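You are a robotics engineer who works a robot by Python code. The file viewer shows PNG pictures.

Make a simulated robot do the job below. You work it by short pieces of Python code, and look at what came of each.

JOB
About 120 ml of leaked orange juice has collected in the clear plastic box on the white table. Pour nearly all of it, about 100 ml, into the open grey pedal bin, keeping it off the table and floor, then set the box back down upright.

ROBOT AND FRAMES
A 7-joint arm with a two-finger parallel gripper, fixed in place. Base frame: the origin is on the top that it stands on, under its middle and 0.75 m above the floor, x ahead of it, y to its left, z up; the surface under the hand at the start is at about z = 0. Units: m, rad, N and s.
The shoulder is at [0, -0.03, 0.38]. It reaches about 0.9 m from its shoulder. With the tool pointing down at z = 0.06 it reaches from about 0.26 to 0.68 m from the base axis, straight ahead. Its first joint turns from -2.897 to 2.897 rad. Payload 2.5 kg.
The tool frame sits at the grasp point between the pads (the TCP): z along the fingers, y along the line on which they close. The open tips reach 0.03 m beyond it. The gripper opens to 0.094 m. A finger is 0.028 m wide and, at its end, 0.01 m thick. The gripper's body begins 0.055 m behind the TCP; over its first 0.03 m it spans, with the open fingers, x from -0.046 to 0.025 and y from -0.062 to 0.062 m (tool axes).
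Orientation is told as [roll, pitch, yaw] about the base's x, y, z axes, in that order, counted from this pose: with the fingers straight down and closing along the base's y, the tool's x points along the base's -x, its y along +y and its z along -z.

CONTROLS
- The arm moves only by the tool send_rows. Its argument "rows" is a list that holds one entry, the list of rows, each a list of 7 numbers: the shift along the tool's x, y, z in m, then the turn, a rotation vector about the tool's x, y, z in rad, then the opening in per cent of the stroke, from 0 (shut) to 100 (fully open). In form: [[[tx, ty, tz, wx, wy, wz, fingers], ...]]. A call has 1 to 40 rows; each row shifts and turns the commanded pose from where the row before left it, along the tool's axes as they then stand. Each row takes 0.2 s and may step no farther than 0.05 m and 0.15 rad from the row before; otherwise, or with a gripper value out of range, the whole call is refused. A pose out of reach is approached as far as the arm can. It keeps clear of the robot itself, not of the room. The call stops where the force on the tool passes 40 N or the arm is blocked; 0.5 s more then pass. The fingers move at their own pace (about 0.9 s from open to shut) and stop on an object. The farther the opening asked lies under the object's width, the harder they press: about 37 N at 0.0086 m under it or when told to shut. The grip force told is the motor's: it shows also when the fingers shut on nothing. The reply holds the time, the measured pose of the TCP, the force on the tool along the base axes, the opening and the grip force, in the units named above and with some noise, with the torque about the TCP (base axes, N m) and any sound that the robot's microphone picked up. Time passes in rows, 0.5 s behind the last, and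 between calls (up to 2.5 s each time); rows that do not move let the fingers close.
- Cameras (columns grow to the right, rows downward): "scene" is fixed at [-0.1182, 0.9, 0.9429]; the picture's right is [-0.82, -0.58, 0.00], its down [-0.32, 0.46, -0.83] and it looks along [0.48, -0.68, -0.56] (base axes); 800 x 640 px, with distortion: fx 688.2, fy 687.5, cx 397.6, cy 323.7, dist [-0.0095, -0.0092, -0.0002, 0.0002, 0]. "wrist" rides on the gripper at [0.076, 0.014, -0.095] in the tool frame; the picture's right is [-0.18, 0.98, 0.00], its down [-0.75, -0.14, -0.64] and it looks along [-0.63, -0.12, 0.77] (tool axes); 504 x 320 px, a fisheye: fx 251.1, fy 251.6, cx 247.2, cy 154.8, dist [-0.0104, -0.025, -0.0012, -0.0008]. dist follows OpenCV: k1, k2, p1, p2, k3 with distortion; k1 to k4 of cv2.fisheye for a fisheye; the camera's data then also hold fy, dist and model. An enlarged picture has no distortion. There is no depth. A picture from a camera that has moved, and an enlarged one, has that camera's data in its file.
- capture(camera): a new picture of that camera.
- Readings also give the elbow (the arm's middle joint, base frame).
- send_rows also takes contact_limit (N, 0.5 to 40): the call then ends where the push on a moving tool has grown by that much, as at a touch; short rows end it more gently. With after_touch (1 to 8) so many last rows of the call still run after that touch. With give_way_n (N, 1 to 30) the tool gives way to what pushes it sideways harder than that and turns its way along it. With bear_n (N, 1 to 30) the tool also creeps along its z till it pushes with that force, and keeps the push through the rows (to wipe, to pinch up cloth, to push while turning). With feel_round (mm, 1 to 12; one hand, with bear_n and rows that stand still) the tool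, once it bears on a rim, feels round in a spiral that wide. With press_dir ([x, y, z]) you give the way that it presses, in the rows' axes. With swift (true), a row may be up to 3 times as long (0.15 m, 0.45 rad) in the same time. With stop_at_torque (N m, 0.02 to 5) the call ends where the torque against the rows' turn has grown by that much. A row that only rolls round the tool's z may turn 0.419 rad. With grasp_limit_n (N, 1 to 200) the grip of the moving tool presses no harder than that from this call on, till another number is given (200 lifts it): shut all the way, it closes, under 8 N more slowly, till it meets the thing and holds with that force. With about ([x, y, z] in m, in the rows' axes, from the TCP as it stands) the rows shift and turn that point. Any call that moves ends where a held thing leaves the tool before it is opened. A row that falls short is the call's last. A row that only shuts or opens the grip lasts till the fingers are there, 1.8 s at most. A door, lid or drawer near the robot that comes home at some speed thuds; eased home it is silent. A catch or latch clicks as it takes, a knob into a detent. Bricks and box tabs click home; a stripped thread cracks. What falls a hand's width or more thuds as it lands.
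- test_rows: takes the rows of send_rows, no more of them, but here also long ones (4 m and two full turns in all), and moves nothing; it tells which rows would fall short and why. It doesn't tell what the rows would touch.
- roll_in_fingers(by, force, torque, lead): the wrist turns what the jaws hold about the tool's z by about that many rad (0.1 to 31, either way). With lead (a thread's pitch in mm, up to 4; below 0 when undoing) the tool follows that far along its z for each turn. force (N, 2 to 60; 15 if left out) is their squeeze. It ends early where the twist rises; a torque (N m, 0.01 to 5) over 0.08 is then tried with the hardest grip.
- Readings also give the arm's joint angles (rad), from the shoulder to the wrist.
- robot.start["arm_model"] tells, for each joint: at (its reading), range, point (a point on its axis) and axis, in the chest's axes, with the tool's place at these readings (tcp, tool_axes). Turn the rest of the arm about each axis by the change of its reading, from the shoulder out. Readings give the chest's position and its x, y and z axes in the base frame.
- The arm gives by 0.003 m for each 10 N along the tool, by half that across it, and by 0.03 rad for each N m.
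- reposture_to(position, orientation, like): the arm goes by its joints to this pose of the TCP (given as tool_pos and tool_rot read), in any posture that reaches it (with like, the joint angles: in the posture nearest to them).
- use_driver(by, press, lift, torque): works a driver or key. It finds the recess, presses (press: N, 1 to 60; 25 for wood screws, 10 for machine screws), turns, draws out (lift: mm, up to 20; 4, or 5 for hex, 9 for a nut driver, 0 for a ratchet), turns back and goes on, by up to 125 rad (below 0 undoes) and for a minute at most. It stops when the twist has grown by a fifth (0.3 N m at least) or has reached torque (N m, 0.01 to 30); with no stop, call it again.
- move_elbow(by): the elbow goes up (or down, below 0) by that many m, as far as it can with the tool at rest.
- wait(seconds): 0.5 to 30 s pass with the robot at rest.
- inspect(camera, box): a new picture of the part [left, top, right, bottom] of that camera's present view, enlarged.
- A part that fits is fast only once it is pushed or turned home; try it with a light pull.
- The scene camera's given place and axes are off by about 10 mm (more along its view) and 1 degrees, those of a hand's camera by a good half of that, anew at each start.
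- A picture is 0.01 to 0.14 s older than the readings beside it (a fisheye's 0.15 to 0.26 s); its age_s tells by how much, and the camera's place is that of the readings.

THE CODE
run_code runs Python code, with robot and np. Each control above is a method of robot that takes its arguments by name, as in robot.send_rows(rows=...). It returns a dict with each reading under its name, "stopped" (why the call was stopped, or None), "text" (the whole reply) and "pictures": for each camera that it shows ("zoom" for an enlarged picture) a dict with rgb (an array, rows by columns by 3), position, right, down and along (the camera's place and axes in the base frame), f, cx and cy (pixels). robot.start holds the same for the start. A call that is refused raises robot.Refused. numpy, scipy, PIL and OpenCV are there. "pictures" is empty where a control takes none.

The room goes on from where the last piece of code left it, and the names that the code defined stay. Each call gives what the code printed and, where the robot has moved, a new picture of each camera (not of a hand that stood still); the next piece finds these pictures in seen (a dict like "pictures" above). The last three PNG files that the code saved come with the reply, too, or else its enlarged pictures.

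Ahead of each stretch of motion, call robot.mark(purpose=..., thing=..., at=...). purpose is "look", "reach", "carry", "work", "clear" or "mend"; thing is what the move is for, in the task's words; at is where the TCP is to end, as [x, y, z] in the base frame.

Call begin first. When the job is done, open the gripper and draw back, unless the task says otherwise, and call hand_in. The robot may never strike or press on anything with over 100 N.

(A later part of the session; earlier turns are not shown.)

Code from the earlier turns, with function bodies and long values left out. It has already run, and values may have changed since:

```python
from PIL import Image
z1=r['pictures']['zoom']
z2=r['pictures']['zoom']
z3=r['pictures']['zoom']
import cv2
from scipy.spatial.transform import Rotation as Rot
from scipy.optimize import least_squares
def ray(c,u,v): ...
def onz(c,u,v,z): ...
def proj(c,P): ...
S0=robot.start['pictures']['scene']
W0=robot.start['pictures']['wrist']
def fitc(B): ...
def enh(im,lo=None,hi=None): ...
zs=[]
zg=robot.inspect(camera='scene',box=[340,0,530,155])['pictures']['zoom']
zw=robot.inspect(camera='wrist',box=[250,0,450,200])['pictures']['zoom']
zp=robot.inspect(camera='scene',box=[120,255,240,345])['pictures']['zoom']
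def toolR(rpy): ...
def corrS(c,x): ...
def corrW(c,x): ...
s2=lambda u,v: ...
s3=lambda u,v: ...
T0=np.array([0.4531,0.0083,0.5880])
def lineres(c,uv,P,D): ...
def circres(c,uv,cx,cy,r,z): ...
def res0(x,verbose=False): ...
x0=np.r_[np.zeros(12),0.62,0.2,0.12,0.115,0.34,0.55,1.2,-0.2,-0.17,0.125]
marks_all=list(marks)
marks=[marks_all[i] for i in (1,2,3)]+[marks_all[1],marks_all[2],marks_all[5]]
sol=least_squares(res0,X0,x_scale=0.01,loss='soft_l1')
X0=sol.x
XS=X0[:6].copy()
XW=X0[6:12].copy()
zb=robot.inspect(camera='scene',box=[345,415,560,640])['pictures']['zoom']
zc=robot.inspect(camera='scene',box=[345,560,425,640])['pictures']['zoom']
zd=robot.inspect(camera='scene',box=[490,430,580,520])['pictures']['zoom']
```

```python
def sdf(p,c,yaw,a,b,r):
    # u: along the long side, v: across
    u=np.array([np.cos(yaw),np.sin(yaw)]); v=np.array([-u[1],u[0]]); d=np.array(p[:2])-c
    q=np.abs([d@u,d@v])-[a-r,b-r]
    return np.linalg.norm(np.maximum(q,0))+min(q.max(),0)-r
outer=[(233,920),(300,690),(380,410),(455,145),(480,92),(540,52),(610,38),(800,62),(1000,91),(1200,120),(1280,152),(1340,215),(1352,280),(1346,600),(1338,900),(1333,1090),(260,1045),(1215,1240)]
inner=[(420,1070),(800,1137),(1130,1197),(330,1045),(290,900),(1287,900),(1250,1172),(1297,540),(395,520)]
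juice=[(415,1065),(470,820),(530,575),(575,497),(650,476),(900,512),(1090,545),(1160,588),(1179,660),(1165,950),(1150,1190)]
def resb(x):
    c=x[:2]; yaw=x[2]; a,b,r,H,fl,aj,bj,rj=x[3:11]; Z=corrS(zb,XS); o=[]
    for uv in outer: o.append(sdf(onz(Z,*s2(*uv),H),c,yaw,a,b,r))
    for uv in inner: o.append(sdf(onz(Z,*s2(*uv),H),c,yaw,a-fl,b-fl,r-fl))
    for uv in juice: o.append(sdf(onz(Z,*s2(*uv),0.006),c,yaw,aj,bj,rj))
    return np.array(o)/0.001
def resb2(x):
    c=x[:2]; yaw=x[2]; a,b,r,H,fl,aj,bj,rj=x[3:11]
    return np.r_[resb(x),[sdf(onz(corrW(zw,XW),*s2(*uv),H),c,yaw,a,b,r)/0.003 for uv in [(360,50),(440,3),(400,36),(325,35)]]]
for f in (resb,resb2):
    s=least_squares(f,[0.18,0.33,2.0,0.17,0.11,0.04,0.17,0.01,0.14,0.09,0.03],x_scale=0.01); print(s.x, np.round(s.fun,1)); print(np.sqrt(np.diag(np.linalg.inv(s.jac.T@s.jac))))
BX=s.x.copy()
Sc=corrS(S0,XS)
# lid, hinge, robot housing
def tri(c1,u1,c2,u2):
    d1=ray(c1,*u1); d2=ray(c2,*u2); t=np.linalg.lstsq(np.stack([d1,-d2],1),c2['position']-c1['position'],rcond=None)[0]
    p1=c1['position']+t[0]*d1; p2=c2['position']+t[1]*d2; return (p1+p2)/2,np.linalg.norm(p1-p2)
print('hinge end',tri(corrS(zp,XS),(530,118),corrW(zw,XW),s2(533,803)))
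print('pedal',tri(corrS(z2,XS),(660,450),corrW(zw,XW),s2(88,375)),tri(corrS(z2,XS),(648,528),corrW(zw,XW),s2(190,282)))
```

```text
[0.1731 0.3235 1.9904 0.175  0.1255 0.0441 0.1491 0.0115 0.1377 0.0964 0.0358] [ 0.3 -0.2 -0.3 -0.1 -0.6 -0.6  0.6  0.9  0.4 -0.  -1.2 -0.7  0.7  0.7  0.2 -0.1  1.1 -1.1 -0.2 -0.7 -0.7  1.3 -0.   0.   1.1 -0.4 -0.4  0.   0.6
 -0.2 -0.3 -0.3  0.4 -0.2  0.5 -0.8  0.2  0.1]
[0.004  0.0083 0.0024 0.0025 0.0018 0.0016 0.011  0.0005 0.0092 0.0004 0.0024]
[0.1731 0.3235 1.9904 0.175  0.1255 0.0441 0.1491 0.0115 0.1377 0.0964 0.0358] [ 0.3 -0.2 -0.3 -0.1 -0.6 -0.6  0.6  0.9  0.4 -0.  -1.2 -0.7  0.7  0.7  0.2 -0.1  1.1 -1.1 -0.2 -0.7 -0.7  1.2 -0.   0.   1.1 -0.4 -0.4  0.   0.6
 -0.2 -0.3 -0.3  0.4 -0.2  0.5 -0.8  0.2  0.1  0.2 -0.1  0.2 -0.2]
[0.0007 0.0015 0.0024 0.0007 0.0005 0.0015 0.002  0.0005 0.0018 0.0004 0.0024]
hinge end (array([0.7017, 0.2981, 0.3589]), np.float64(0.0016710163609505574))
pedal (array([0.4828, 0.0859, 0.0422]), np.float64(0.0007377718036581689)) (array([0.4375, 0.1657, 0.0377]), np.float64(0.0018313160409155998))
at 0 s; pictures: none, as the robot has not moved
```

```python
BIN=np.array([X0[12],X0[13],X0[16]])
lidS=[s2(*p) for p in [(365,230),(400,248),(425,305),(439,400),(434,470),(380,548),(345,528),(315,470),(303,380),(310,290),(335,242)]]
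lidW=[s3(*p) for p in [(1240,457),(1300,451),(1370,478),(1420,535),(1442,620),(1430,695),(1390,770),(1330,818),(1260,836)]]
def lidpts(x,n=720):
    c=x[:3]; az,el,r=x[3:6]; nrm=np.array([np.cos(az)*np.cos(el),np.sin(az)*np.cos(el),np.sin(el)])
    a=np.array([-np.sin(az),np.cos(az),0]); b=np.cross(nrm,a); t=np.linspace(0,2*np.pi,n)
    return c+r*(np.outer(np.cos(t),a)+np.outer(np.sin(t),b)),nrm
def curveres(c,uv,P):
    P=P-c['position']; P=P/np.linalg.norm(P,axis=1)[:,None]; d=ray(c,*uv); i=np.argmax(P[1:-1]@d)+1; n=np.cross(P[i],P[i+1]-P[i-1]); return d@n/np.linalg.norm(n)
Wc=corrW(W0,XW)
def rl(x):
    P,_=lidpts(x); return [curveres(Sc,uv,P)/0.002 for uv in lidS]+[curveres(Wc,uv,P)/0.005 for uv in lidW]
s=least_squares(rl,[0.73,0.28,0.48,0.5,0,0.123],x_scale=0.01); LID=s.x; print(LID,np.round(s.fun,1))
def ony(c,u,v,y):
    d=ray(c,u,v); o=np.array(c['position']); return o+d*(y-o[1])/d[1]
Z3=corrS(z3,XS)
for z in (0.18,0.2,0.22,0.24):
    print(z,[onz(Z3,*p,z)[:2] for p in [(230,255),(572,398),(372,58)]], fitc(np.array([onz(Z3,*p,z+0.01) for p in [(347,120),(370,170),(430,210),(500,226),(570,218),(612,175)]]))[0])
for y in (0.12,0.08,0.04,0.0):
    print(y,[ony(Sc,*s2(*p),y) for p in [(1437,330),(1490,420),(1550,252),(1598,330),(1550,540),(1425,920)]])
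zm=robot.inspect(camera='scene',box=[600,100,800,340])['pictures']['zoom']; Image.fromarray(enh(zm['rgb'])).save('a0.png')
```

```text
[ 0.7282  0.2727  0.4741  0.4866 -0.0693  0.1253] [ 0.  -1.2 -0.   0.6  0.6  0.7  0.1 -0.4  0.3 -0.5 -0.3 -0.8 -1.  -0.1  0.5  0.4  0.3 -0.5 -0.2  1.1]
0.18 [array([0.1146, 0.0682]), array([-0.1051,  0.0668]), array([ 0.1155, -0.2059])] [ 0.0155 -0.1326  0.0896]
0.2 [array([0.1082, 0.0905]), array([-0.1057,  0.0891]), array([ 0.1091, -0.1764])] [ 0.0118 -0.1047  0.0872]
0.22 [array([0.1019, 0.1127]), array([-0.1062,  0.1114]), array([ 0.1027, -0.147 ])] [ 0.008  -0.0768  0.0848]
0.24 [array([0.0956, 0.135 ]), array([-0.1068,  0.1337]), array([ 0.0964, -0.1175])] [ 0.0042 -0.0489  0.0824]
0.12 [array([-0.0023,  0.12  ,  0.6514]), array([-0.0422,  0.12  ,  0.6083]), array([-0.0451,  0.12  ,  0.7042]), array([-0.0786,  0.12  ,  0.6699]), array([-0.0915,  0.12  ,  0.548 ]), array([-0.101 ,  0.12  ,  0.2491])]
0.08 [array([0.004 , 0.08  , 0.6369]), array([-0.038 ,  0.08  ,  0.5916]), array([-0.041 ,  0.08  ,  0.6923]), array([-0.0762,  0.08  ,  0.6563]), array([-0.0898,  0.08  ,  0.5283]), array([-0.0998,  0.08  ,  0.2143])]
0.04 [array([0.0102, 0.04  , 0.6224]), array([-0.0338,  0.04  ,  0.5749]), array([-0.0369,  0.04  ,  0.6805]), array([-0.0738,  0.04  ,  0.6427]), array([-0.088 ,  0.04  ,  0.5085]), array([-0.0985,  0.04  ,  0.1795])]
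0.0 [array([0.0164, 0.    , 0.6078]), array([-0.0296,  0.    ,  0.5582]), array([-0.0328,  0.    ,  0.6686]), array([-0.0714,  0.    ,  0.6291]), array([-0.0863,  0.    ,  0.4888]), array([-0.0972,  0.    ,  0.1447])]
at 0 s; pictures: a0.png
```

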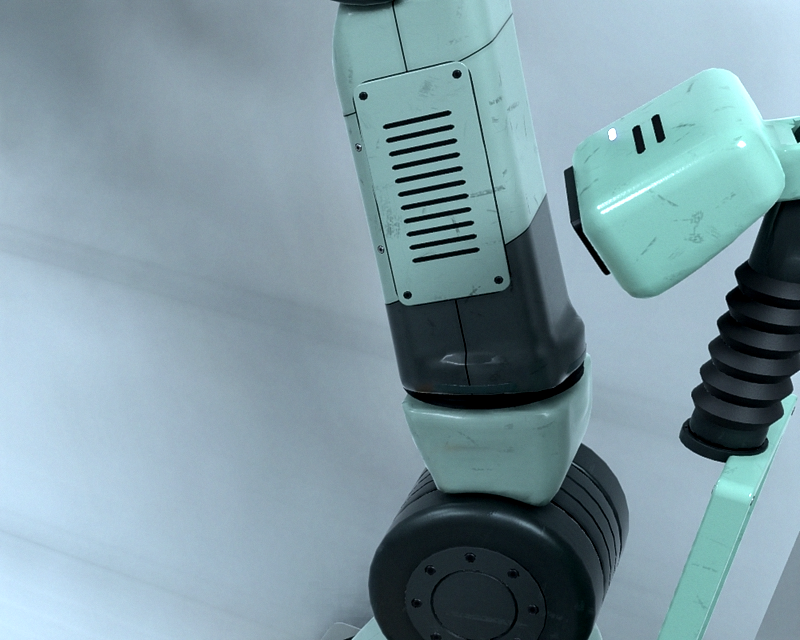

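```python
AM=robot.start['arm_model']; CH=np.array([0,0,0.38])
Q0=np.array(AM['at']); PT=np.array(AM['point'])+CH; AX=np.array(AM['axis']); AX/=np.linalg.norm(AX,axis=1)[:,None]; RNG=np.array(AM['range'])
TCP0=np.array(AM['tcp'])+CH; TR0=np.array(AM['tool_axes']).T
def fk(q):
    R=np.eye(3); t=np.zeros(3); pts=[]
    for i in range(7):
        pts.append(R@PT[i]+t)
        Ri=Rot.from_rotvec(AX[i]*(q[i]-Q0[i])).as_matrix(); ti=PT[i]-Ri@PT[i]
        t=R@ti+t; R=R@Ri
    return R@TCP0+t,R@TR0,np.array(pts)
def ik(p,R,q):
    q0=np.clip(q,RNG[:,0]+1e-3,RNG[:,1]-1e-3)
    def f(q):
        a,b,_=fk(q); return np.r_[(a-p)*100,Rot.from_matrix(b@R.T).as_rotvec()*30,(q-q0)*0.05,q[2]*0.01]
    s=least_squares(f,q0,bounds=(RNG[:,0],RNG[:,1])); return s.x,np.linalg.norm(s.fun[:3])/100
Rx=lambda a:Rot.from_rotvec([a,0,0]).as_matrix(); Ry=lambda a:Rot.from_rotvec([0,a,0]).as_matrix(); Rz=lambda a:Rot.from_rotvec([0,0,a]).as_matrix()
rad=np.radians; deg=np.degrees
def rrect(hx,hy,r,z,n=8,m=10):
    P=[]
    cs=[(hx-r,hy-r),(-(hx-r),hy-r),(-(hx-r),-(hy-r)),(hx-r,-(hy-r))]
    for k,c in enumerate(cs):
        for t in np.linspace(k*np.pi/2,(k+1)*np.pi/2,n): P.append([c[0]+r*np.cos(t),c[1]+r*np.sin(t),z])
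        c2=cs[(k+1)%4]; t=(k+1)*np.pi/2; a=np.array(P[-1]); b=np.array([c2[0]+r*np.cos(t),c2[1]+r*np.sin(t),z])
        for s_ in np.linspace(0,1,m+2)[1:-1]: P.append(list(a+(b-a)*s_))
    return np.array(P)
H=0.149
def boxcloud():
    P=[rrect(0.1255,0.175,0.044,H),rrect(0.1255,0.175,0.044,H-0.01)]
    for z in np.linspace(0,H,10):
        k=z/H; P.append(rrect(0.103+0.014*k,0.145+0.022*k,0.036,z))
    for k in (0.8,0.6,0.4,0.2): P.append(rrect(0.103*k,0.145*k,0.036*k,0))
    return np.vstack(P)
BC=boxcloud()
rs=np.random.RandomState(0); U=rs.rand(3000000,3)*[0.228,0.327,H-0.003]+[-0.114,-0.1635,0.003]; dV=0.228*0.327*(H-0.003)/len(U)*1e6
k=U[:,2]/H; hx=0.099+0.015*k; hy=0.141+0.0225*k; r=0.034
q=np.stack([np.abs(U[:,0])-(hx-r),np.abs(U[:,1])-(hy-r)],1); U=U[np.linalg.norm(np.maximum(q,0),axis=1)<r]
print('volume',len(U)*dV)
RIMI=rrect(0.114,0.1635,0.034,H,n=30)
def capacity(up): return (U@up<(RIMI@up).min()).sum()*dV
for phi in (15,25,35,45):
    e=np.array([-np.cos(rad(phi)),-np.sin(rad(phi)),0])
    print(phi,[(th,round(capacity(np.array([0,0,np.cos(rad(th))])-e*np.sin(rad(th))))) for th in (45,55,60,63,66,68,70,72,74,76,78,80,82)])
def gripT(alpha,beta,yg=0.0,depth=0.02):
    # tool in the box frame: tool x along +by, tool y along +bx, z down
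    R0=np.array([[0,1,0],[1,0,0],[0,0,-1.]]).T
    R=Ry(alpha)@Rx(-beta)@R0
    p=np.array([0.1197,yg,H])+R[:,2]*depth
    return p,R
def pourpose(lip,dang,phi,th):
    e=np.array([-np.cos(phi),-np.sin(phi),0]); L=np.array([-(0.1255-0.044),-(0.175-0.044),H])+0.04*e
    d=np.array([np.cos(dang),np.sin(dang),0]); R=Rot.from_rotvec(np.cross([0,0,1],d)*th).as_matrix()@Rz(dang-np.pi-phi)
    return np.array(lip)-R@L,R
_,LN=lidpts(LID)
def clear(P):
    rr=np.hypot(P[:,0]-BIN[0],P[:,1]-BIN[1]); db=np.hypot(np.maximum(np.abs(rr-0.12)-0.005,0),np.maximum(P[:,2]-BIN[2],0)).min()
    D=P-LID[:3]; a=D@LN; rr=np.linalg.norm(D-np.outer(a,LN),axis=1); dl=np.hypot(np.maximum(np.abs(a-0.012)-0.012,0),np.maximum(rr-LID[5],0)).min()
    return db,dl
for beta in (0,20):
  for dang in (-65,-80,-95):
    for phi in (20,30):
      pg,Rg=gripT(rad(5.5),rad(beta)); o=[]
      for th,lz in ((50,0.45),(65,0.415),(78,0.39)):
        pb,Rb=pourpose([BIN[0]-0.025,BIN[1]+0.015,lz],rad(dang),rad(phi),rad(th)); p=pb+Rb@pg; R=Rb@Rg
        wc=p-R[:,2]*0.205; o.append((round(np.linalg.norm(wc-[0,-0.03,0.38]),3),*np.round(clear(BC@Rb.T+pb),3)))
      print(beta,dang,phi,np.array(o).ravel())
```

```text
volume 9368.929037472
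15 [(45, 1641), (55, 816), (60, 530), (63, 394), (66, 283), (68, 221), (70, 166), (72, 120), (74, 82), (76, 51), (78, 27), (80, 9), (82, 0)]
25 [(45, 1215), (55, 562), (60, 363), (63, 270), (66, 194), (68, 151), (70, 114), (72, 82), (74, 55), (76, 33), (78, 16), (80, 3), (82, 0)]
35 [(45, 1008), (55, 465), (60, 301), (63, 224), (66, 161), (68, 125), (70, 93), (72, 66), (74, 44), (76, 25), (78, 10), (80, 1), (82, 0)]
45 [(45, 943), (55, 434), (60, 280), (63, 208), (66, 148), (68, 114), (70, 85), (72, 59), (74, 39), (76, 21), (78, 7), (80, 0), (82, 0)]
0 -65 20 [0.72  0.041 0.066 0.702 0.042 0.056 0.691 0.041 0.054]
0 -65 30 [0.758 0.043 0.041 0.742 0.043 0.028 0.731 0.043 0.027]
0 -80 20 [0.731 0.039 0.036 0.693 0.04  0.035 0.663 0.041 0.046]
0 -80 30 [0.769 0.041 0.009 0.732 0.042 0.01  0.703 0.043 0.02 ]
0 -95 20 [0.745 0.036 0.008 0.687 0.039 0.009 0.638 0.041 0.014]
0 -95 30 [0.779 0.038 0.    0.724 0.041 0.    0.677 0.043 0.   ]
20 -65 20 [0.678 0.041 0.066 0.659 0.042 0.056 0.647 0.041 0.054]
20 -65 30 [0.724 0.043 0.041 0.706 0.043 0.028 0.694 0.043 0.027]
20 -80 20 [0.697 0.039 0.036 0.656 0.04  0.035 0.622 0.041 0.046]
20 -80 30 [0.743 0.041 0.009 0.703 0.042 0.01  0.671 0.043 0.02 ]
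20 -95 20 [0.721 0.036 0.008 0.66  0.039 0.009 0.607 0.041 0.014]
20 -95 30 [0.763 0.038 0.    0.704 0.041 0.    0.653 0.043 0.   ]
at 0 s; pictures: none, as the robot has not moved
```

```python
from scipy.spatial.transform import Slerp
from scipy.interpolate import PchipInterpolator, CubicSpline
def mj(s): return 10*s**3-15*s**4+6*s**5
def sm(s): return 3*s**2-2*s**3
def torows(start,poses,g):
    p,R=start; rows=[]
    gs=np.broadcast_to(g,(len(poses),))
    for (p2,R2),gi in zip(poses,gs):
        rows.append([*map(float,R.T@(p2-p)),*map(float,Rot.from_matrix(R.T@R2).as_rotvec()),float(gi)]); p,R=p2,R2
    return rows
def lerp(a,b,s):
    return a[0]+(b[0]-a[0])*s, Rot.from_rotvec(Rot.from_matrix(b[1]@a[1].T).as_rotvec()*s).as_matrix()@a[1]
def comp(a,b): return a[0]+a[1]@b[0],a[1]@b[1]
def inv(a): return -a[1].T@a[0],a[1].T
def meas(r): return np.array(r['tool_pos']),toolR(r['tool_rot'])
CMD=(TCP0+[0,0,0.0005],TR0.copy()); CMD=(CMD[0],Rot.from_matrix(TR0).as_matrix())
BOX0=(np.array([BX[0],BX[1],0]),Rz(BX[2]-np.pi/2))
G=gripT(rad(5.5),rad(20))
grasp=comp(BOX0,G); pre=(grasp[0]-grasp[1][:,2]*0.11,grasp[1])
print(grasp,pre[0])
q=Q0.copy()
for s_ in np.linspace(0,1,6):
    q,e=ik(*lerp(CMD,pre,s_),q)
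print('pre',q,e,fk(q)[2][3])
q,e=ik(*grasp,q); print('grasp',q,e,fk(q)[2][3])
PHI=rad(20); DANG=rad(-78)
e_=np.array([-np.cos(PHI),-np.sin(PHI),0]); LIP=np.array([-(0.1255-0.044),-(0.175-0.044),H])+0.04*e_
d0=BX[2]-np.pi/2+np.pi+PHI-2*np.pi
print('lip0',BOX0[0]+BOX0[1]@LIP,deg(d0))
keys=[([0.135,0.16,0.20],d0,0),([0.22,0.16,0.30],d0+rad(15),15),([0.32,0.17,0.39],d0+rad(32),30),([0.42,0.19,0.44],d0+rad(47),42),([0.5,0.21,0.445],DANG-rad(3),52),([0.56,0.22,0.425],DANG,60),([0.585,0.225,0.41],DANG,66),([0.585,0.225,0.385],DANG,80),([0.585,0.225,0.385],DANG,92)]
for lip,da,th in keys:
    B=pourpose(lip,da,PHI,rad(th)); T=comp(B,G); q,e=ik(*T,q); P=BC@B[1].T+B[0]
    print(th,T[0],q,round(e,4),'elbow',fk(q)[2][3],'wr',fk(q)[2][5],np.round(clear(P),3))
poses=[lerp(CMD,pre,mj(s_)) for s_ in np.linspace(0,1,24)[1:]]
rows=torows(CMD,poses,60); print(np.abs(np.linalg.norm(np.array(rows)[:,:3],axis=1)).max(),np.linalg.norm(np.array(rows)[:,3:6],axis=1).max())
allp=[pre,grasp]+[comp(pourpose(l,da,PHI,rad(th)),G) for l,da,th in keys]
print(robot.test_rows(rows=[torows(CMD,allp,60)])['text'])
```

```text
(array([0.2836, 0.3653, 0.1303]), array([[-0.4128,  0.909 ,  0.0571],
       [ 0.8448,  0.4056, -0.349 ],
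       [-0.3404, -0.0958, -0.9354]])) [0.2773 0.4037 0.2332]
pre [-1.0737  0.8296  0.021   1.4201 -0.2464  1.1971  2.35  ] 5.166935346969384e-07 [0.1399 0.2296 0.5995]
grasp [-1.0466  0.9504 -0.005   1.5622 -0.279   0.9318  2.3785] 3.298217128513592e-07 [0.1599 0.2463 0.5623]
lip0 [0.1233 0.1428 0.149 ] -135.95621351498454
0 [0.2953 0.3824 0.1813] [-1.0373  0.8941  0.0053  1.4779 -0.2651  1.0684  2.3386] 0.0 elbow [0.1566 0.2357 0.58  ] wr [0.2835 0.454  0.373 ] [0.132 0.38 ]
15 [0.315  0.4126 0.3518] [-1.0404  0.5699  0.0329  1.4926 -0.3602  1.0695  2.1521] 0.0 elbow [0.1146 0.1679 0.6678] wr [0.2589 0.4349 0.5477] [0.09 0.28]
30 [0.3316 0.4176 0.5087] [-0.9195  0.3315  0.1094  1.4118 -0.2617  1.03    1.7633] 0.0 elbow [0.0901 0.095  0.7138] wr [0.2593 0.3736 0.6954] [0.101 0.219]
42 [0.3677 0.4021 0.6067] [-0.6804  0.2732  0.1939  1.2491  0.0614  1.0425  1.2613] 0.0 elbow [0.0995 0.0598 0.7223] wr [0.3099 0.3035 0.7768] [0.076 0.169]
52 [0.4238 0.3811 0.6461] [-0.4522  0.3548  0.2712  1.0741  0.342   1.1107  0.936 ] 0.0 elbow [0.1401 0.0492 0.7105] wr [0.3846 0.2476 0.7967] [0.06  0.115]
60 [0.4812 0.3577 0.6493] [-0.2984  0.4731  0.3272  0.9469  0.5136  1.1556  0.7646] 0.0 elbow [0.1857 0.0397 0.6895] wr [0.4531 0.2031 0.781 ] [0.043 0.061]
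66 [0.5112 0.339  0.6489] [-0.2101  0.5243  0.3593  0.9201  0.6255  1.1522  0.6843] 0.0 elbow [0.2058 0.0273 0.6792] wr [0.4859 0.1717 0.7646] [0.038 0.037]
80 [0.524  0.2788 0.6475] [0.036  0.4753 0.444  1.1513 0.969  1.1244 0.4139] 0.0 elbow [ 0.1977 -0.0211  0.6898] wr [0.5035 0.0887 0.7215] [0.04  0.048]
92 [0.5357 0.224  0.6553] [0.2031 0.4884 0.4896 1.2394 1.2047 1.2088 0.2635] 0.0 elbow [ 0.2    -0.0532  0.6875] wr [0.5175 0.0228 0.6899] [0.059 0.059]
0.04555568051195695 0.09639507027007724
every row is in reach
at 0 s; pictures: scene, wrist
```

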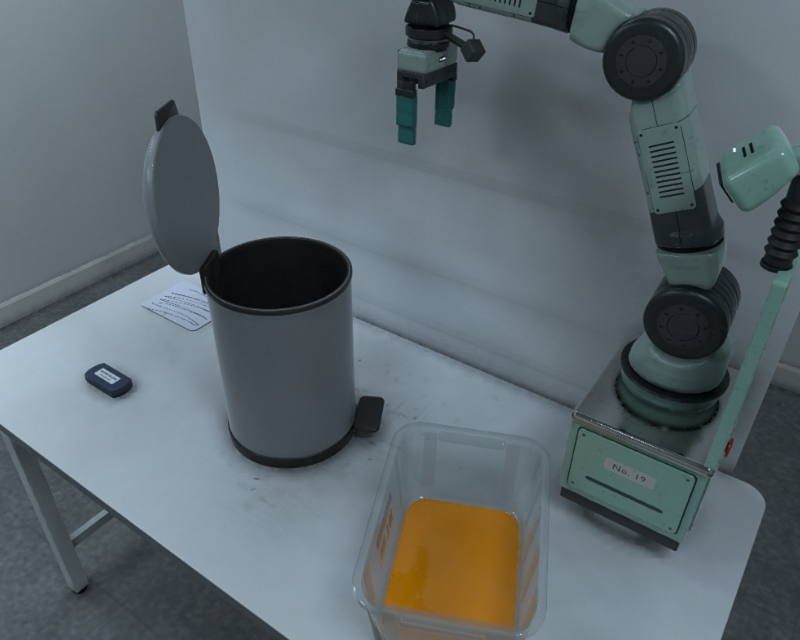

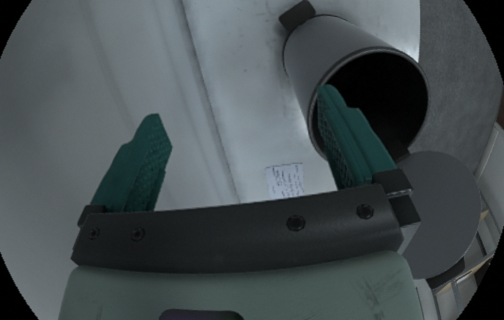

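```python
HEAD=np.array([-0.04,0.10,0.645])
def bez(P,s):
    P=[np.array(p,float) for p in P]
    while len(P)>1: P=[a+(b-a)*s for a,b in zip(P[:-1],P[1:])]
    return P[0]
pre=(grasp[0]-grasp[1][:,2]*0.10,grasp[1])
ctrl=[CMD[0],[0.43,0.2,0.55],pre[0]-grasp[1][:,2]*0.10,pre[0]]
ss=sm(np.linspace(0,1,25)[1:])
poses=[(bez(ctrl,s_),lerp(CMD,pre,s_)[1]) for s_ in ss]
q=Q0.copy(); dm=[]
for P in poses:
    q,e=ik(*P,q); dm.append(np.linalg.norm(fk(q)[2][3]-HEAD))
rows=torows(CMD,poses,100-40*ss); A=np.array(rows)
print(np.round(dm,3),np.linalg.norm(A[:,:3],axis=1).max(),np.linalg.norm(A[:,3:6],axis=1).max(),clear(np.array([p for p,_ in poses])))
if min(dm)>0.19 and np.linalg.norm(A[:,:3],axis=1).max()<0.05:
    robot.mark(purpose='reach',thing='clear plastic box',at=[float(v) for v in grasp[0]])
    r=robot.send_rows(rows=[rows]); CMD=poses[-1]; print(r['text']); print(CMD[0],Rot.from_matrix(meas(r)[1]@CMD[1].T).as_rotvec())
    Rpre=r
```

```text
[0.226 0.223 0.219 0.214 0.209 0.202 0.196 0.191 0.186 0.182 0.179 0.177 0.178 0.18  0.185 0.191 0.198 0.205 0.212 0.217 0.221 0.224 0.226 0.227] 0.044213223073811245 0.07382479987178803 (np.float64(0.16147055399565316), np.float64(0.3227166462458595))
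at 0 s; pictures: none, as the robot has not moved
```

```python
ctrl=[CMD[0],[0.47,0.2,0.49],pre[0]-grasp[1][:,2]*0.09+[0.02,0,0],pre[0]]
poses=[(bez(ctrl,s_),lerp(CMD,pre,s_)[1]) for s_ in ss]
q=Q0.copy(); dm=[]
for P in poses:
    q,e=ik(*P,q); dm.append(np.linalg.norm(fk(q)[2][3]-HEAD))
rows=torows(CMD,poses,100-40*ss); A=np.array(rows)
cl=clear(np.array([p for p,_ in poses]))
print(np.round(dm,3),np.linalg.norm(A[:,:3],axis=1).max(),np.linalg.norm(A[:,3:6],axis=1).max(),cl)
if min(dm)>0.19 and np.linalg.norm(A[:,:3],axis=1).max()<0.05 and cl[0]>0.11:
    robot.mark(purpose='reach',thing='clear plastic box',at=[float(v) for v in grasp[0]])
    r=robot.send_rows(rows=[rows+[[0,0,0,0,0,0,60]]*3]); CMD=poses[-1]; print(r['text']); print(CMD[0],Rot.from_matrix(meas(r)[1]@CMD[1].T).as_rotvec())
    Rpre=r
```

```text
[0.226 0.224 0.222 0.218 0.214 0.209 0.205 0.2   0.196 0.192 0.19  0.188 0.188 0.19  0.194 0.198 0.204 0.209 0.214 0.218 0.221 0.223 0.224 0.225] 0.04345958501245001 0.07382479987178803 (np.float64(0.12580183552787474), np.float64(0.3007294498638497))
at 0 s; pictures: none, as the robot has not moved
```

```python
robot.mark(purpose='reach',thing='clear plastic box',at=[float(v) for v in grasp[0]])
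r=robot.send_rows(rows=[rows+[[0,0,0,0,0,0,60]]*3]); CMD=poses[-1]; print(r['text']); print(CMD[0],Rot.from_matrix(meas(r)[1]@CMD[1].T).as_rotvec())
Rpre=r
```

```text
time: 5.5
tool_pos: [0.2778, 0.3983, 0.2236]
tool_rot: [-0.106, -0.344, -1.11]
contact_force: [0.2, 0.4, -0.8]
mean force: [0.04, -0.18, 0.08]
wrist_torque: [-0.03, -0.01, 0.03]
width: 0.0561
gripper_force: 0.0
joint angles: [-1.101, 0.836, -0.031, 1.443, -0.209, 1.159, 2.318]
elbow: [0.1351, 0.2359, 0.5992]
joints allow a turn about the tool's z of: [1.571, -5.934]
chest position: [0.0012, -0.0003, 0.3794]
chest axes: [[1.0, 0.0, 0.0], [0.0, 1.0, 0.0], [0.0, 0.0, 1.0]]
[0.2778 0.4002 0.2238] [0.0014 0.0048 0.005 ]
at 6 s; pictures: scene, wrist
```

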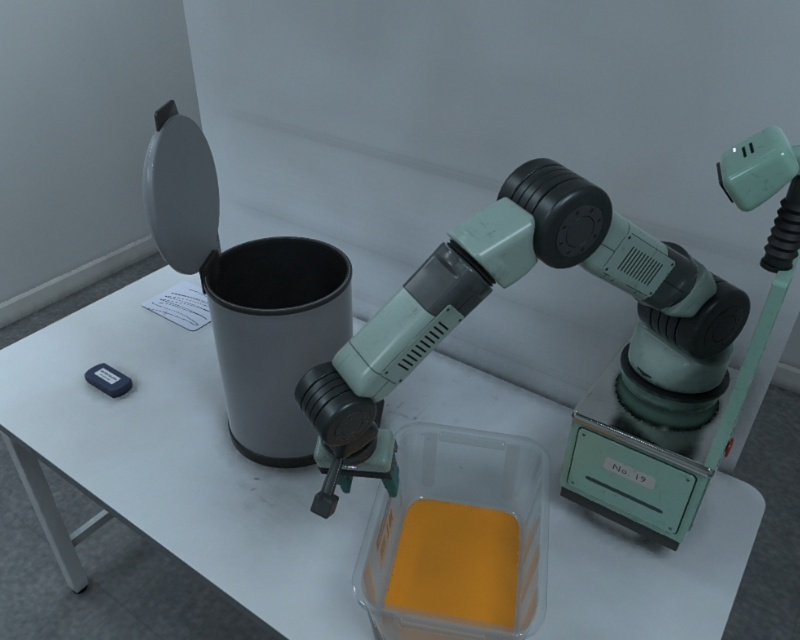

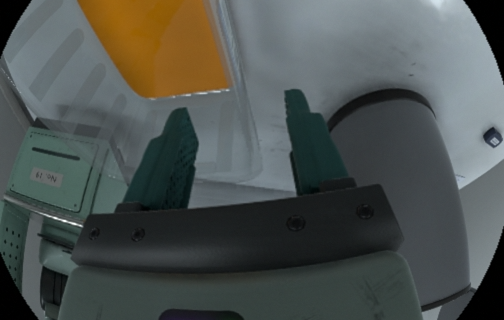

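```python
W1=seen['wrist']; S1=seen['scene']
def overlay(c,curves,name,sc=3,lo=None,hi=None):
    im=cv2.resize(enh(c['rgb'],lo,hi),None,fx=sc,fy=sc,interpolation=cv2.INTER_CUBIC).copy()
    cols=[(255,0,0),(0,255,0),(0,0,255),(255,255,0),(255,0,255),(0,255,255)]
    for i,P in enumerate(curves):
        uv=(proj(c,P)+0.5)*sc-0.5
        for u,v in uv:
            if abs(u)<5000 and abs(v)<5000: cv2.circle(im,(int(round(u)),int(round(v))),2,cols[i%6],-1)
    Image.fromarray(im).save(name)
def tf(B,P): return np.array(P)@B[1].T+B[0]
def boxcurves(B): return [tf(B,rrect(0.1255,0.175,0.044,H,m=25)),tf(B,rrect(0.114,0.1635,0.0326,H,m=25)),tf(B,rrect(0.0964,0.1377,0.0358,0.006,m=25))]
tt=np.linspace(0,2*np.pi,80)
bincurves=[np.stack([BIN[0]+r_*np.cos(tt),BIN[1]+r_*np.sin(tt),z+0*tt],1) for r_,z in ((0.1214,0),(0.1154,BIN[2]))]
overlay(corrW(W1,XW),boxcurves(BOX0)+bincurves,'a0.png')
zw1=robot.inspect(camera='wrist',box=[90,0,330,210])['pictures']['zoom']
Image.fromarray(cv2.resize(enh(zw1['rgb']),None,fx=2,fy=2,interpolation=cv2.INTER_CUBIC)).save('a1.png')
zs1=robot.inspect(camera='scene',box=[290,410,450,540])['pictures']['zoom']
T1=meas(Rpre)
tips=np.array([[x,y,0.03] for x in (-0.014,0.014) for y in (-0.038,-0.028,0.028,0.038)])
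overlay(corrS(zs1,XS),[tf(T1,tips)]+boxcurves(BOX0),'a2.png',sc=1)
```

```text
at 6 s; pictures: a0.png, a1.png, a2.png
```

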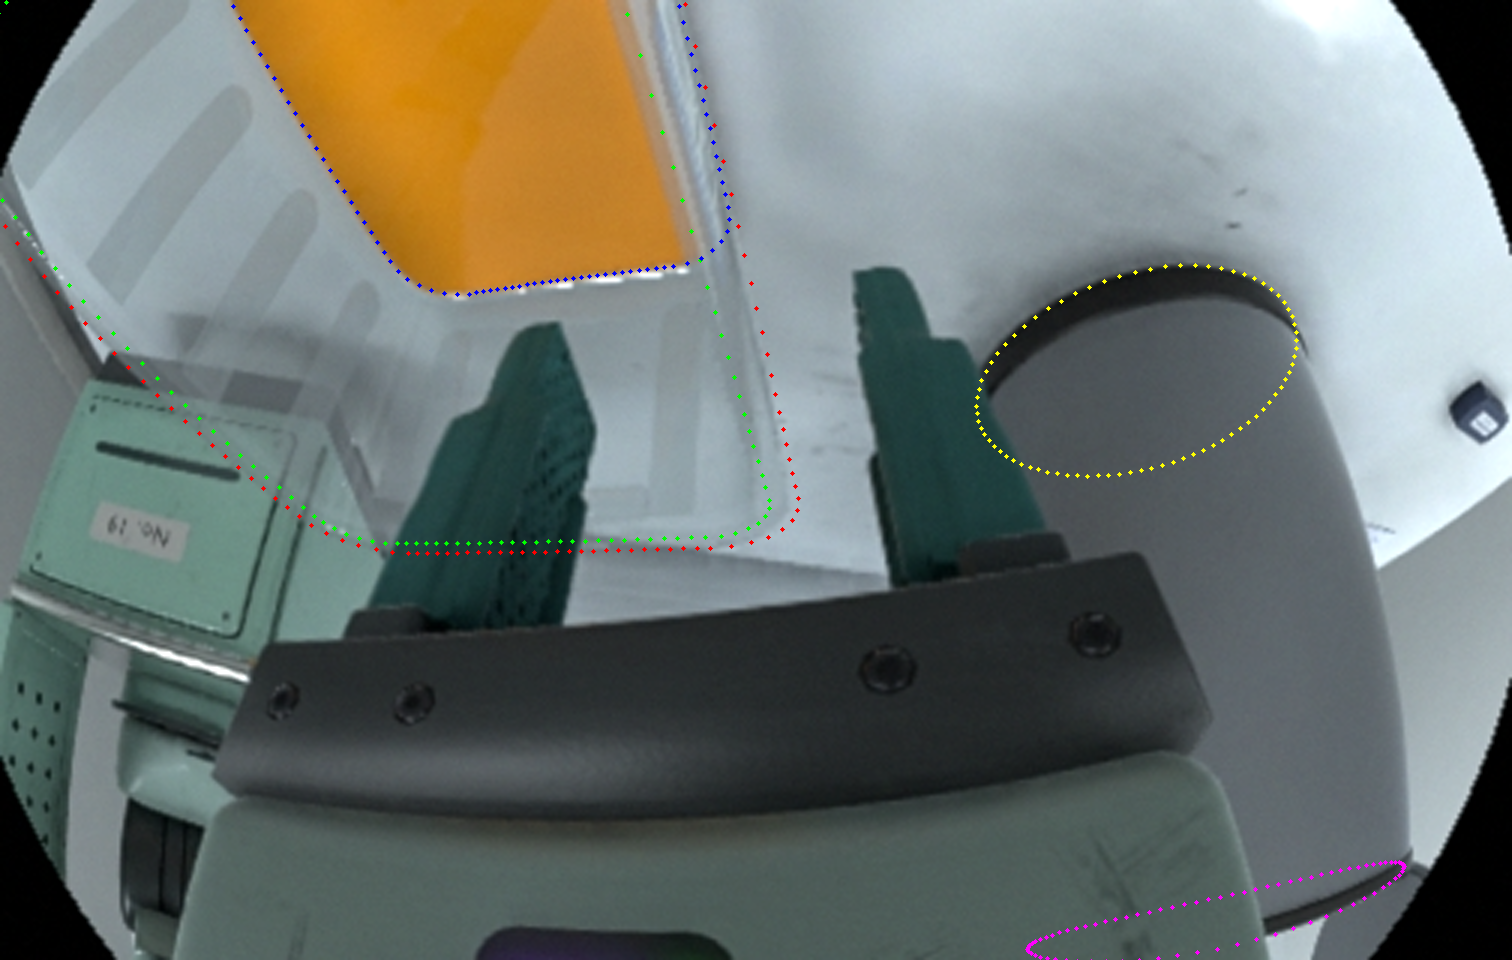

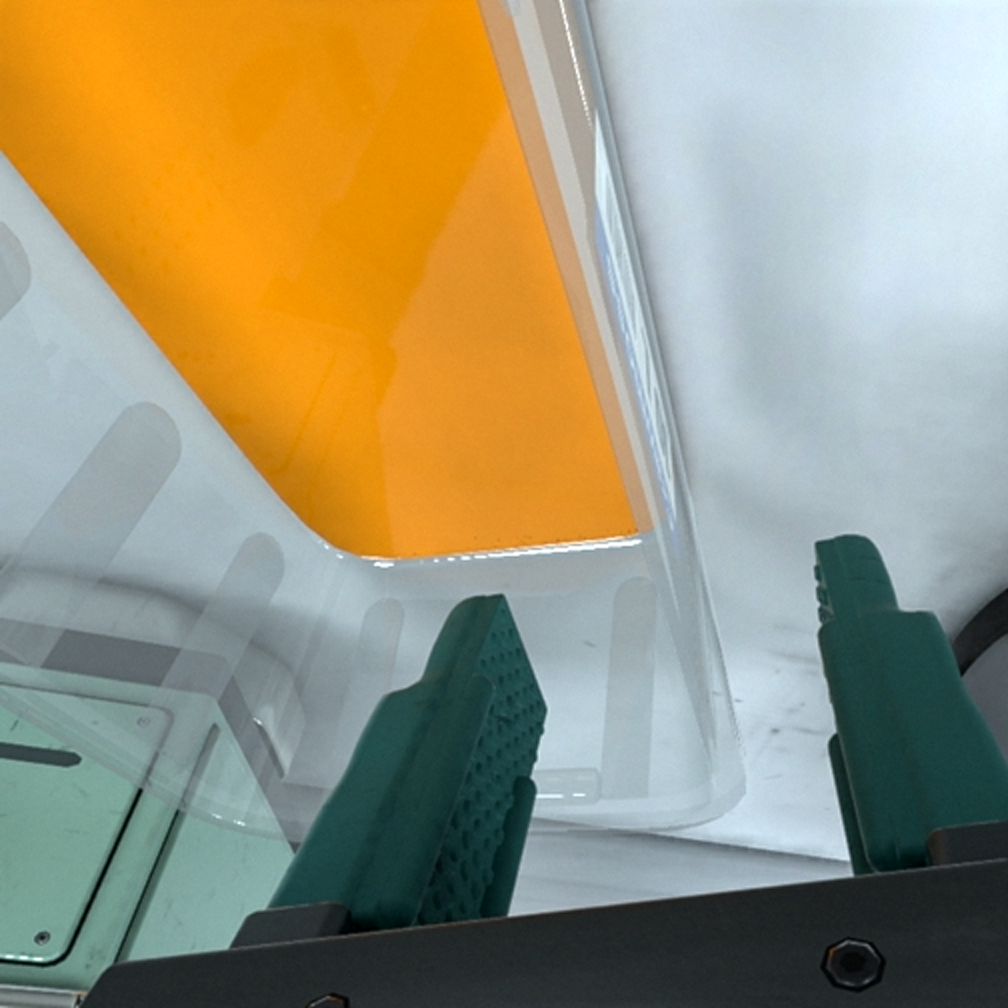

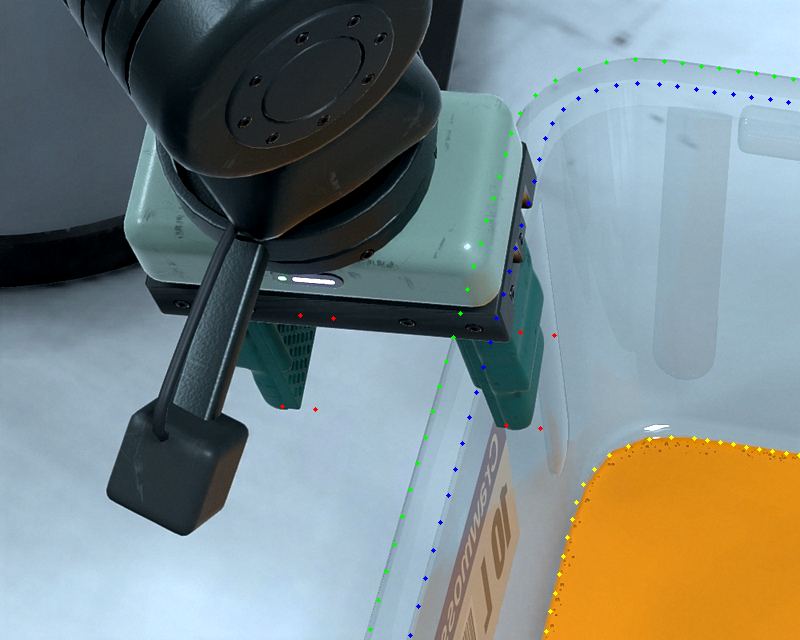

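```python
w_outer=[(585,0),(636,250),(690,490),(730,690),(745,790),(715,821),(650,829),(540,831),(260,832)]
w_inner=[(475,0),(556,260),(637,525)]
w_juice=[(0,152),(150,335),(285,500),(330,543),(385,558),(500,548),(630,534)]
def rrcurve(c,yaw,a,b,r,z): return rrect(b,a,r,z,n=40,m=200)@Rz(yaw-np.pi/2).T+[c[0],c[1],0]
def resall(x):
    xs,xw=x[:6],x[6:12]; y=x[22:]; c=y[:2]; yaw=y[2]; a,b,r_,H_,fl,aj,bj,rj=y[3:11]; Z=corrS(zb,xs); o=[]
    for uv in outer: o.append(sdf(onz(Z,*s2(*uv),H_),c,yaw,a,b,r_)/0.001)
    for uv in inner: o.append(sdf(onz(Z,*s2(*uv),H_),c,yaw,a-fl,b-fl,r_-fl)/0.001)
    for uv in juice: o.append(sdf(onz(Z,*s2(*uv),0.006),c,yaw,aj,bj,rj)/0.001)
    Z=corrW(zw1,xw)
    for pts,P in ((w_outer,rrcurve(c,yaw,a,b,r_,H_)),(w_inner,rrcurve(c,yaw,a-fl,b-fl,r_-fl,H_)),(w_juice,rrcurve(c,yaw,aj,bj,rj,0.006))):
        for uv in pts: o.append(curveres(Z,s2(*uv),P)/0.004)
    Z=corrS(zs1,xs)
    for P,uv in (((0.014,0.028,0.03),(301,409)),((0.014,-0.028,0.03),(495,427))): o+=list((proj(Z,tf(T1,[P]))[0]-uv)/4)
    return np.r_[res0(x[:22]),o]
s=least_squares(resall,np.r_[X0,BX],x_scale=0.01,loss='soft_l1'); print(s.x[:22],s.x[22:]); print(np.round(s.fun[-25:],1)); print(np.sqrt(np.diag(np.linalg.inv(s.jac.T@s.jac)))[22:])
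X1=s.x.copy(); _=res0(X1[:22],True)
```

```text
[ 0.0079  0.0146  0.0039 -0.0118  0.011  -0.005   0.0072  0.0067 -0.0069  0.0045  0.0014 -0.0007  0.6094  0.2097  0.1212  0.1153  0.3458  0.5512
  1.3037 -0.199  -0.1507  0.1246] [0.172  0.3205 1.9938 0.1761 0.126  0.0462 0.1477 0.0129 0.1374 0.0963 0.0357]
[ 0.2  0.2  1.9  1.   1.3 -0.1 -1.2  0.7 -0.1 -0.6 -0.2 -1.3 -0.9 -0.8  0.3 -0.1 -0.6  0.1 -0.   0.  -0.3  1.3  0.1  0.4 -0.2]
[0.0008 0.0019 0.0035 0.0008 0.0005 0.0019 0.0017 0.0006 0.0018 0.0005 0.0025]
prior [ 0.4  0.8  0.2 -1.   0.9 -0.4  0.7  0.7 -0.7  0.8  0.2 -0.1]
tipsS [-0.2  0.1 -0.5  0.1  0.2 -0.5 -1.  -0.2]
tipsW [ 0.3 -0.7  0.4  1.1 -0.3 -0.6]
marks [-0.5  0.2 -0.1  0.1  1.1  0.  -0.5  0.2 -0.1  0.1 -0.5 -0.3]
lines [-1.5  0.2  0.8  0.1 -0.1  0.1  0.  -0.   0.3  2.1 -0.5 -0.9 -0.1]
joints [0.6 0.4]
bin [ 0.9  0.1 -0.3 -0.5 -0.5 -0.2 -0.1 -0.4 -0.4  0.7  0.2 -0.7 -0.4  0.2  0.2  0.3  0.1 -0.3  0.   0.4 -0.4  0.4 -0.2  0.   0.1  0.1 -0.1 -0.1]
at 6 s; pictures: none, as the robot has not moved
```

```python
XS=X1[:6].copy(); XW=X1[6:12].copy(); BX=X1[22:].copy(); BIN=np.array([X1[12],X1[13],X1[16]]); H=0.148
BOX0=(np.array([BX[0],BX[1],0]),Rz(BX[2]-np.pi/2))
G=gripT(rad(5.5),rad(20),yg=0.002); G=(G[0]+[0.0008,0,0],G[1])
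grasp=comp(BOX0,G)
def go(poses,g,hold=0,**k):
    global CMD
    rows=torows(CMD,poses,g); rows+=[[0,0,0,0,0,0,rows[-1][6]]]*hold
    r=robot.send_rows(rows=[rows],**k)
    CMD=poses[-1] if not r['stopped'] else meas(r)
    print(r['text']); m=meas(r); print('err',m[0]-poses[-1][0],Rot.from_matrix(m[1]@poses[-1][1].T).as_rotvec())
    return r
ss=sm(np.linspace(0,1,10)[1:])
poses=[lerp(CMD,grasp,s_) for s_ in ss]
gs=[60,60,60,60,56,52,48,44,40]+[28,16,0]
r=go(poses+[grasp]*3,gs,hold=4); Rg=r
```

```text
time: 9.2
tool_pos: [0.2822, 0.3642, 0.129]
tool_rot: [-0.106, -0.348, -1.11]
contact_force: [-1.7, -1.9, 0.1]
mean force: [-1.31, -1.04, 0.27]
wrist_torque: [0.02, 0.36, 0.04]
width: 0.0182
gripper_force: 34.6
joint angles: [-1.086, 0.953, -0.061, 1.564, -0.222, 0.923, 2.335]
elbow: [0.1504, 0.2536, 0.5598]
joints allow a turn about the tool's z of: [1.571, -5.934]
chest position: [0.0012, -0.0003, 0.3794]
chest axes: [[1.0, 0.0, 0.0], [0.0, 1.0, 0.0], [0.0, 0.0, 1.0]]
err [-0.0001 -0.0007 -0.0003] [-0.0022  0.003   0.0016]
at 9 s; pictures: scene, wrist
```

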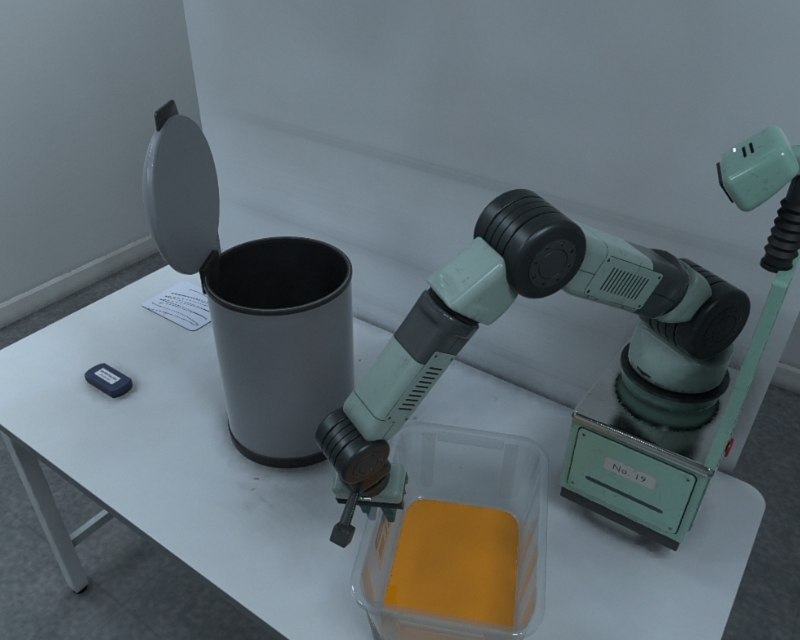

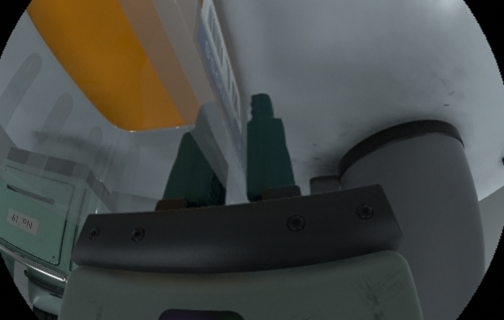

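```python
W2=seen['wrist']; S2=seen['scene']
zw2=robot.inspect(camera='wrist',box=[150,70,320,220])['pictures']['zoom']
Image.fromarray(cv2.resize(enh(zw2['rgb']),None,fx=2,fy=2,interpolation=cv2.INTER_CUBIC)).save('a0.png')
zs2=robot.inspect(camera='scene',box=[320,415,570,640])['pictures']['zoom']
overlay(corrS(zs2,XS),boxcurves(BOX0),'a1.png',sc=2)
overlay(corrW(W2,XW),boxcurves(BOX0),'a2.png')
```

```text
at 9 s; pictures: a0.png, a1.png, a2.png
```

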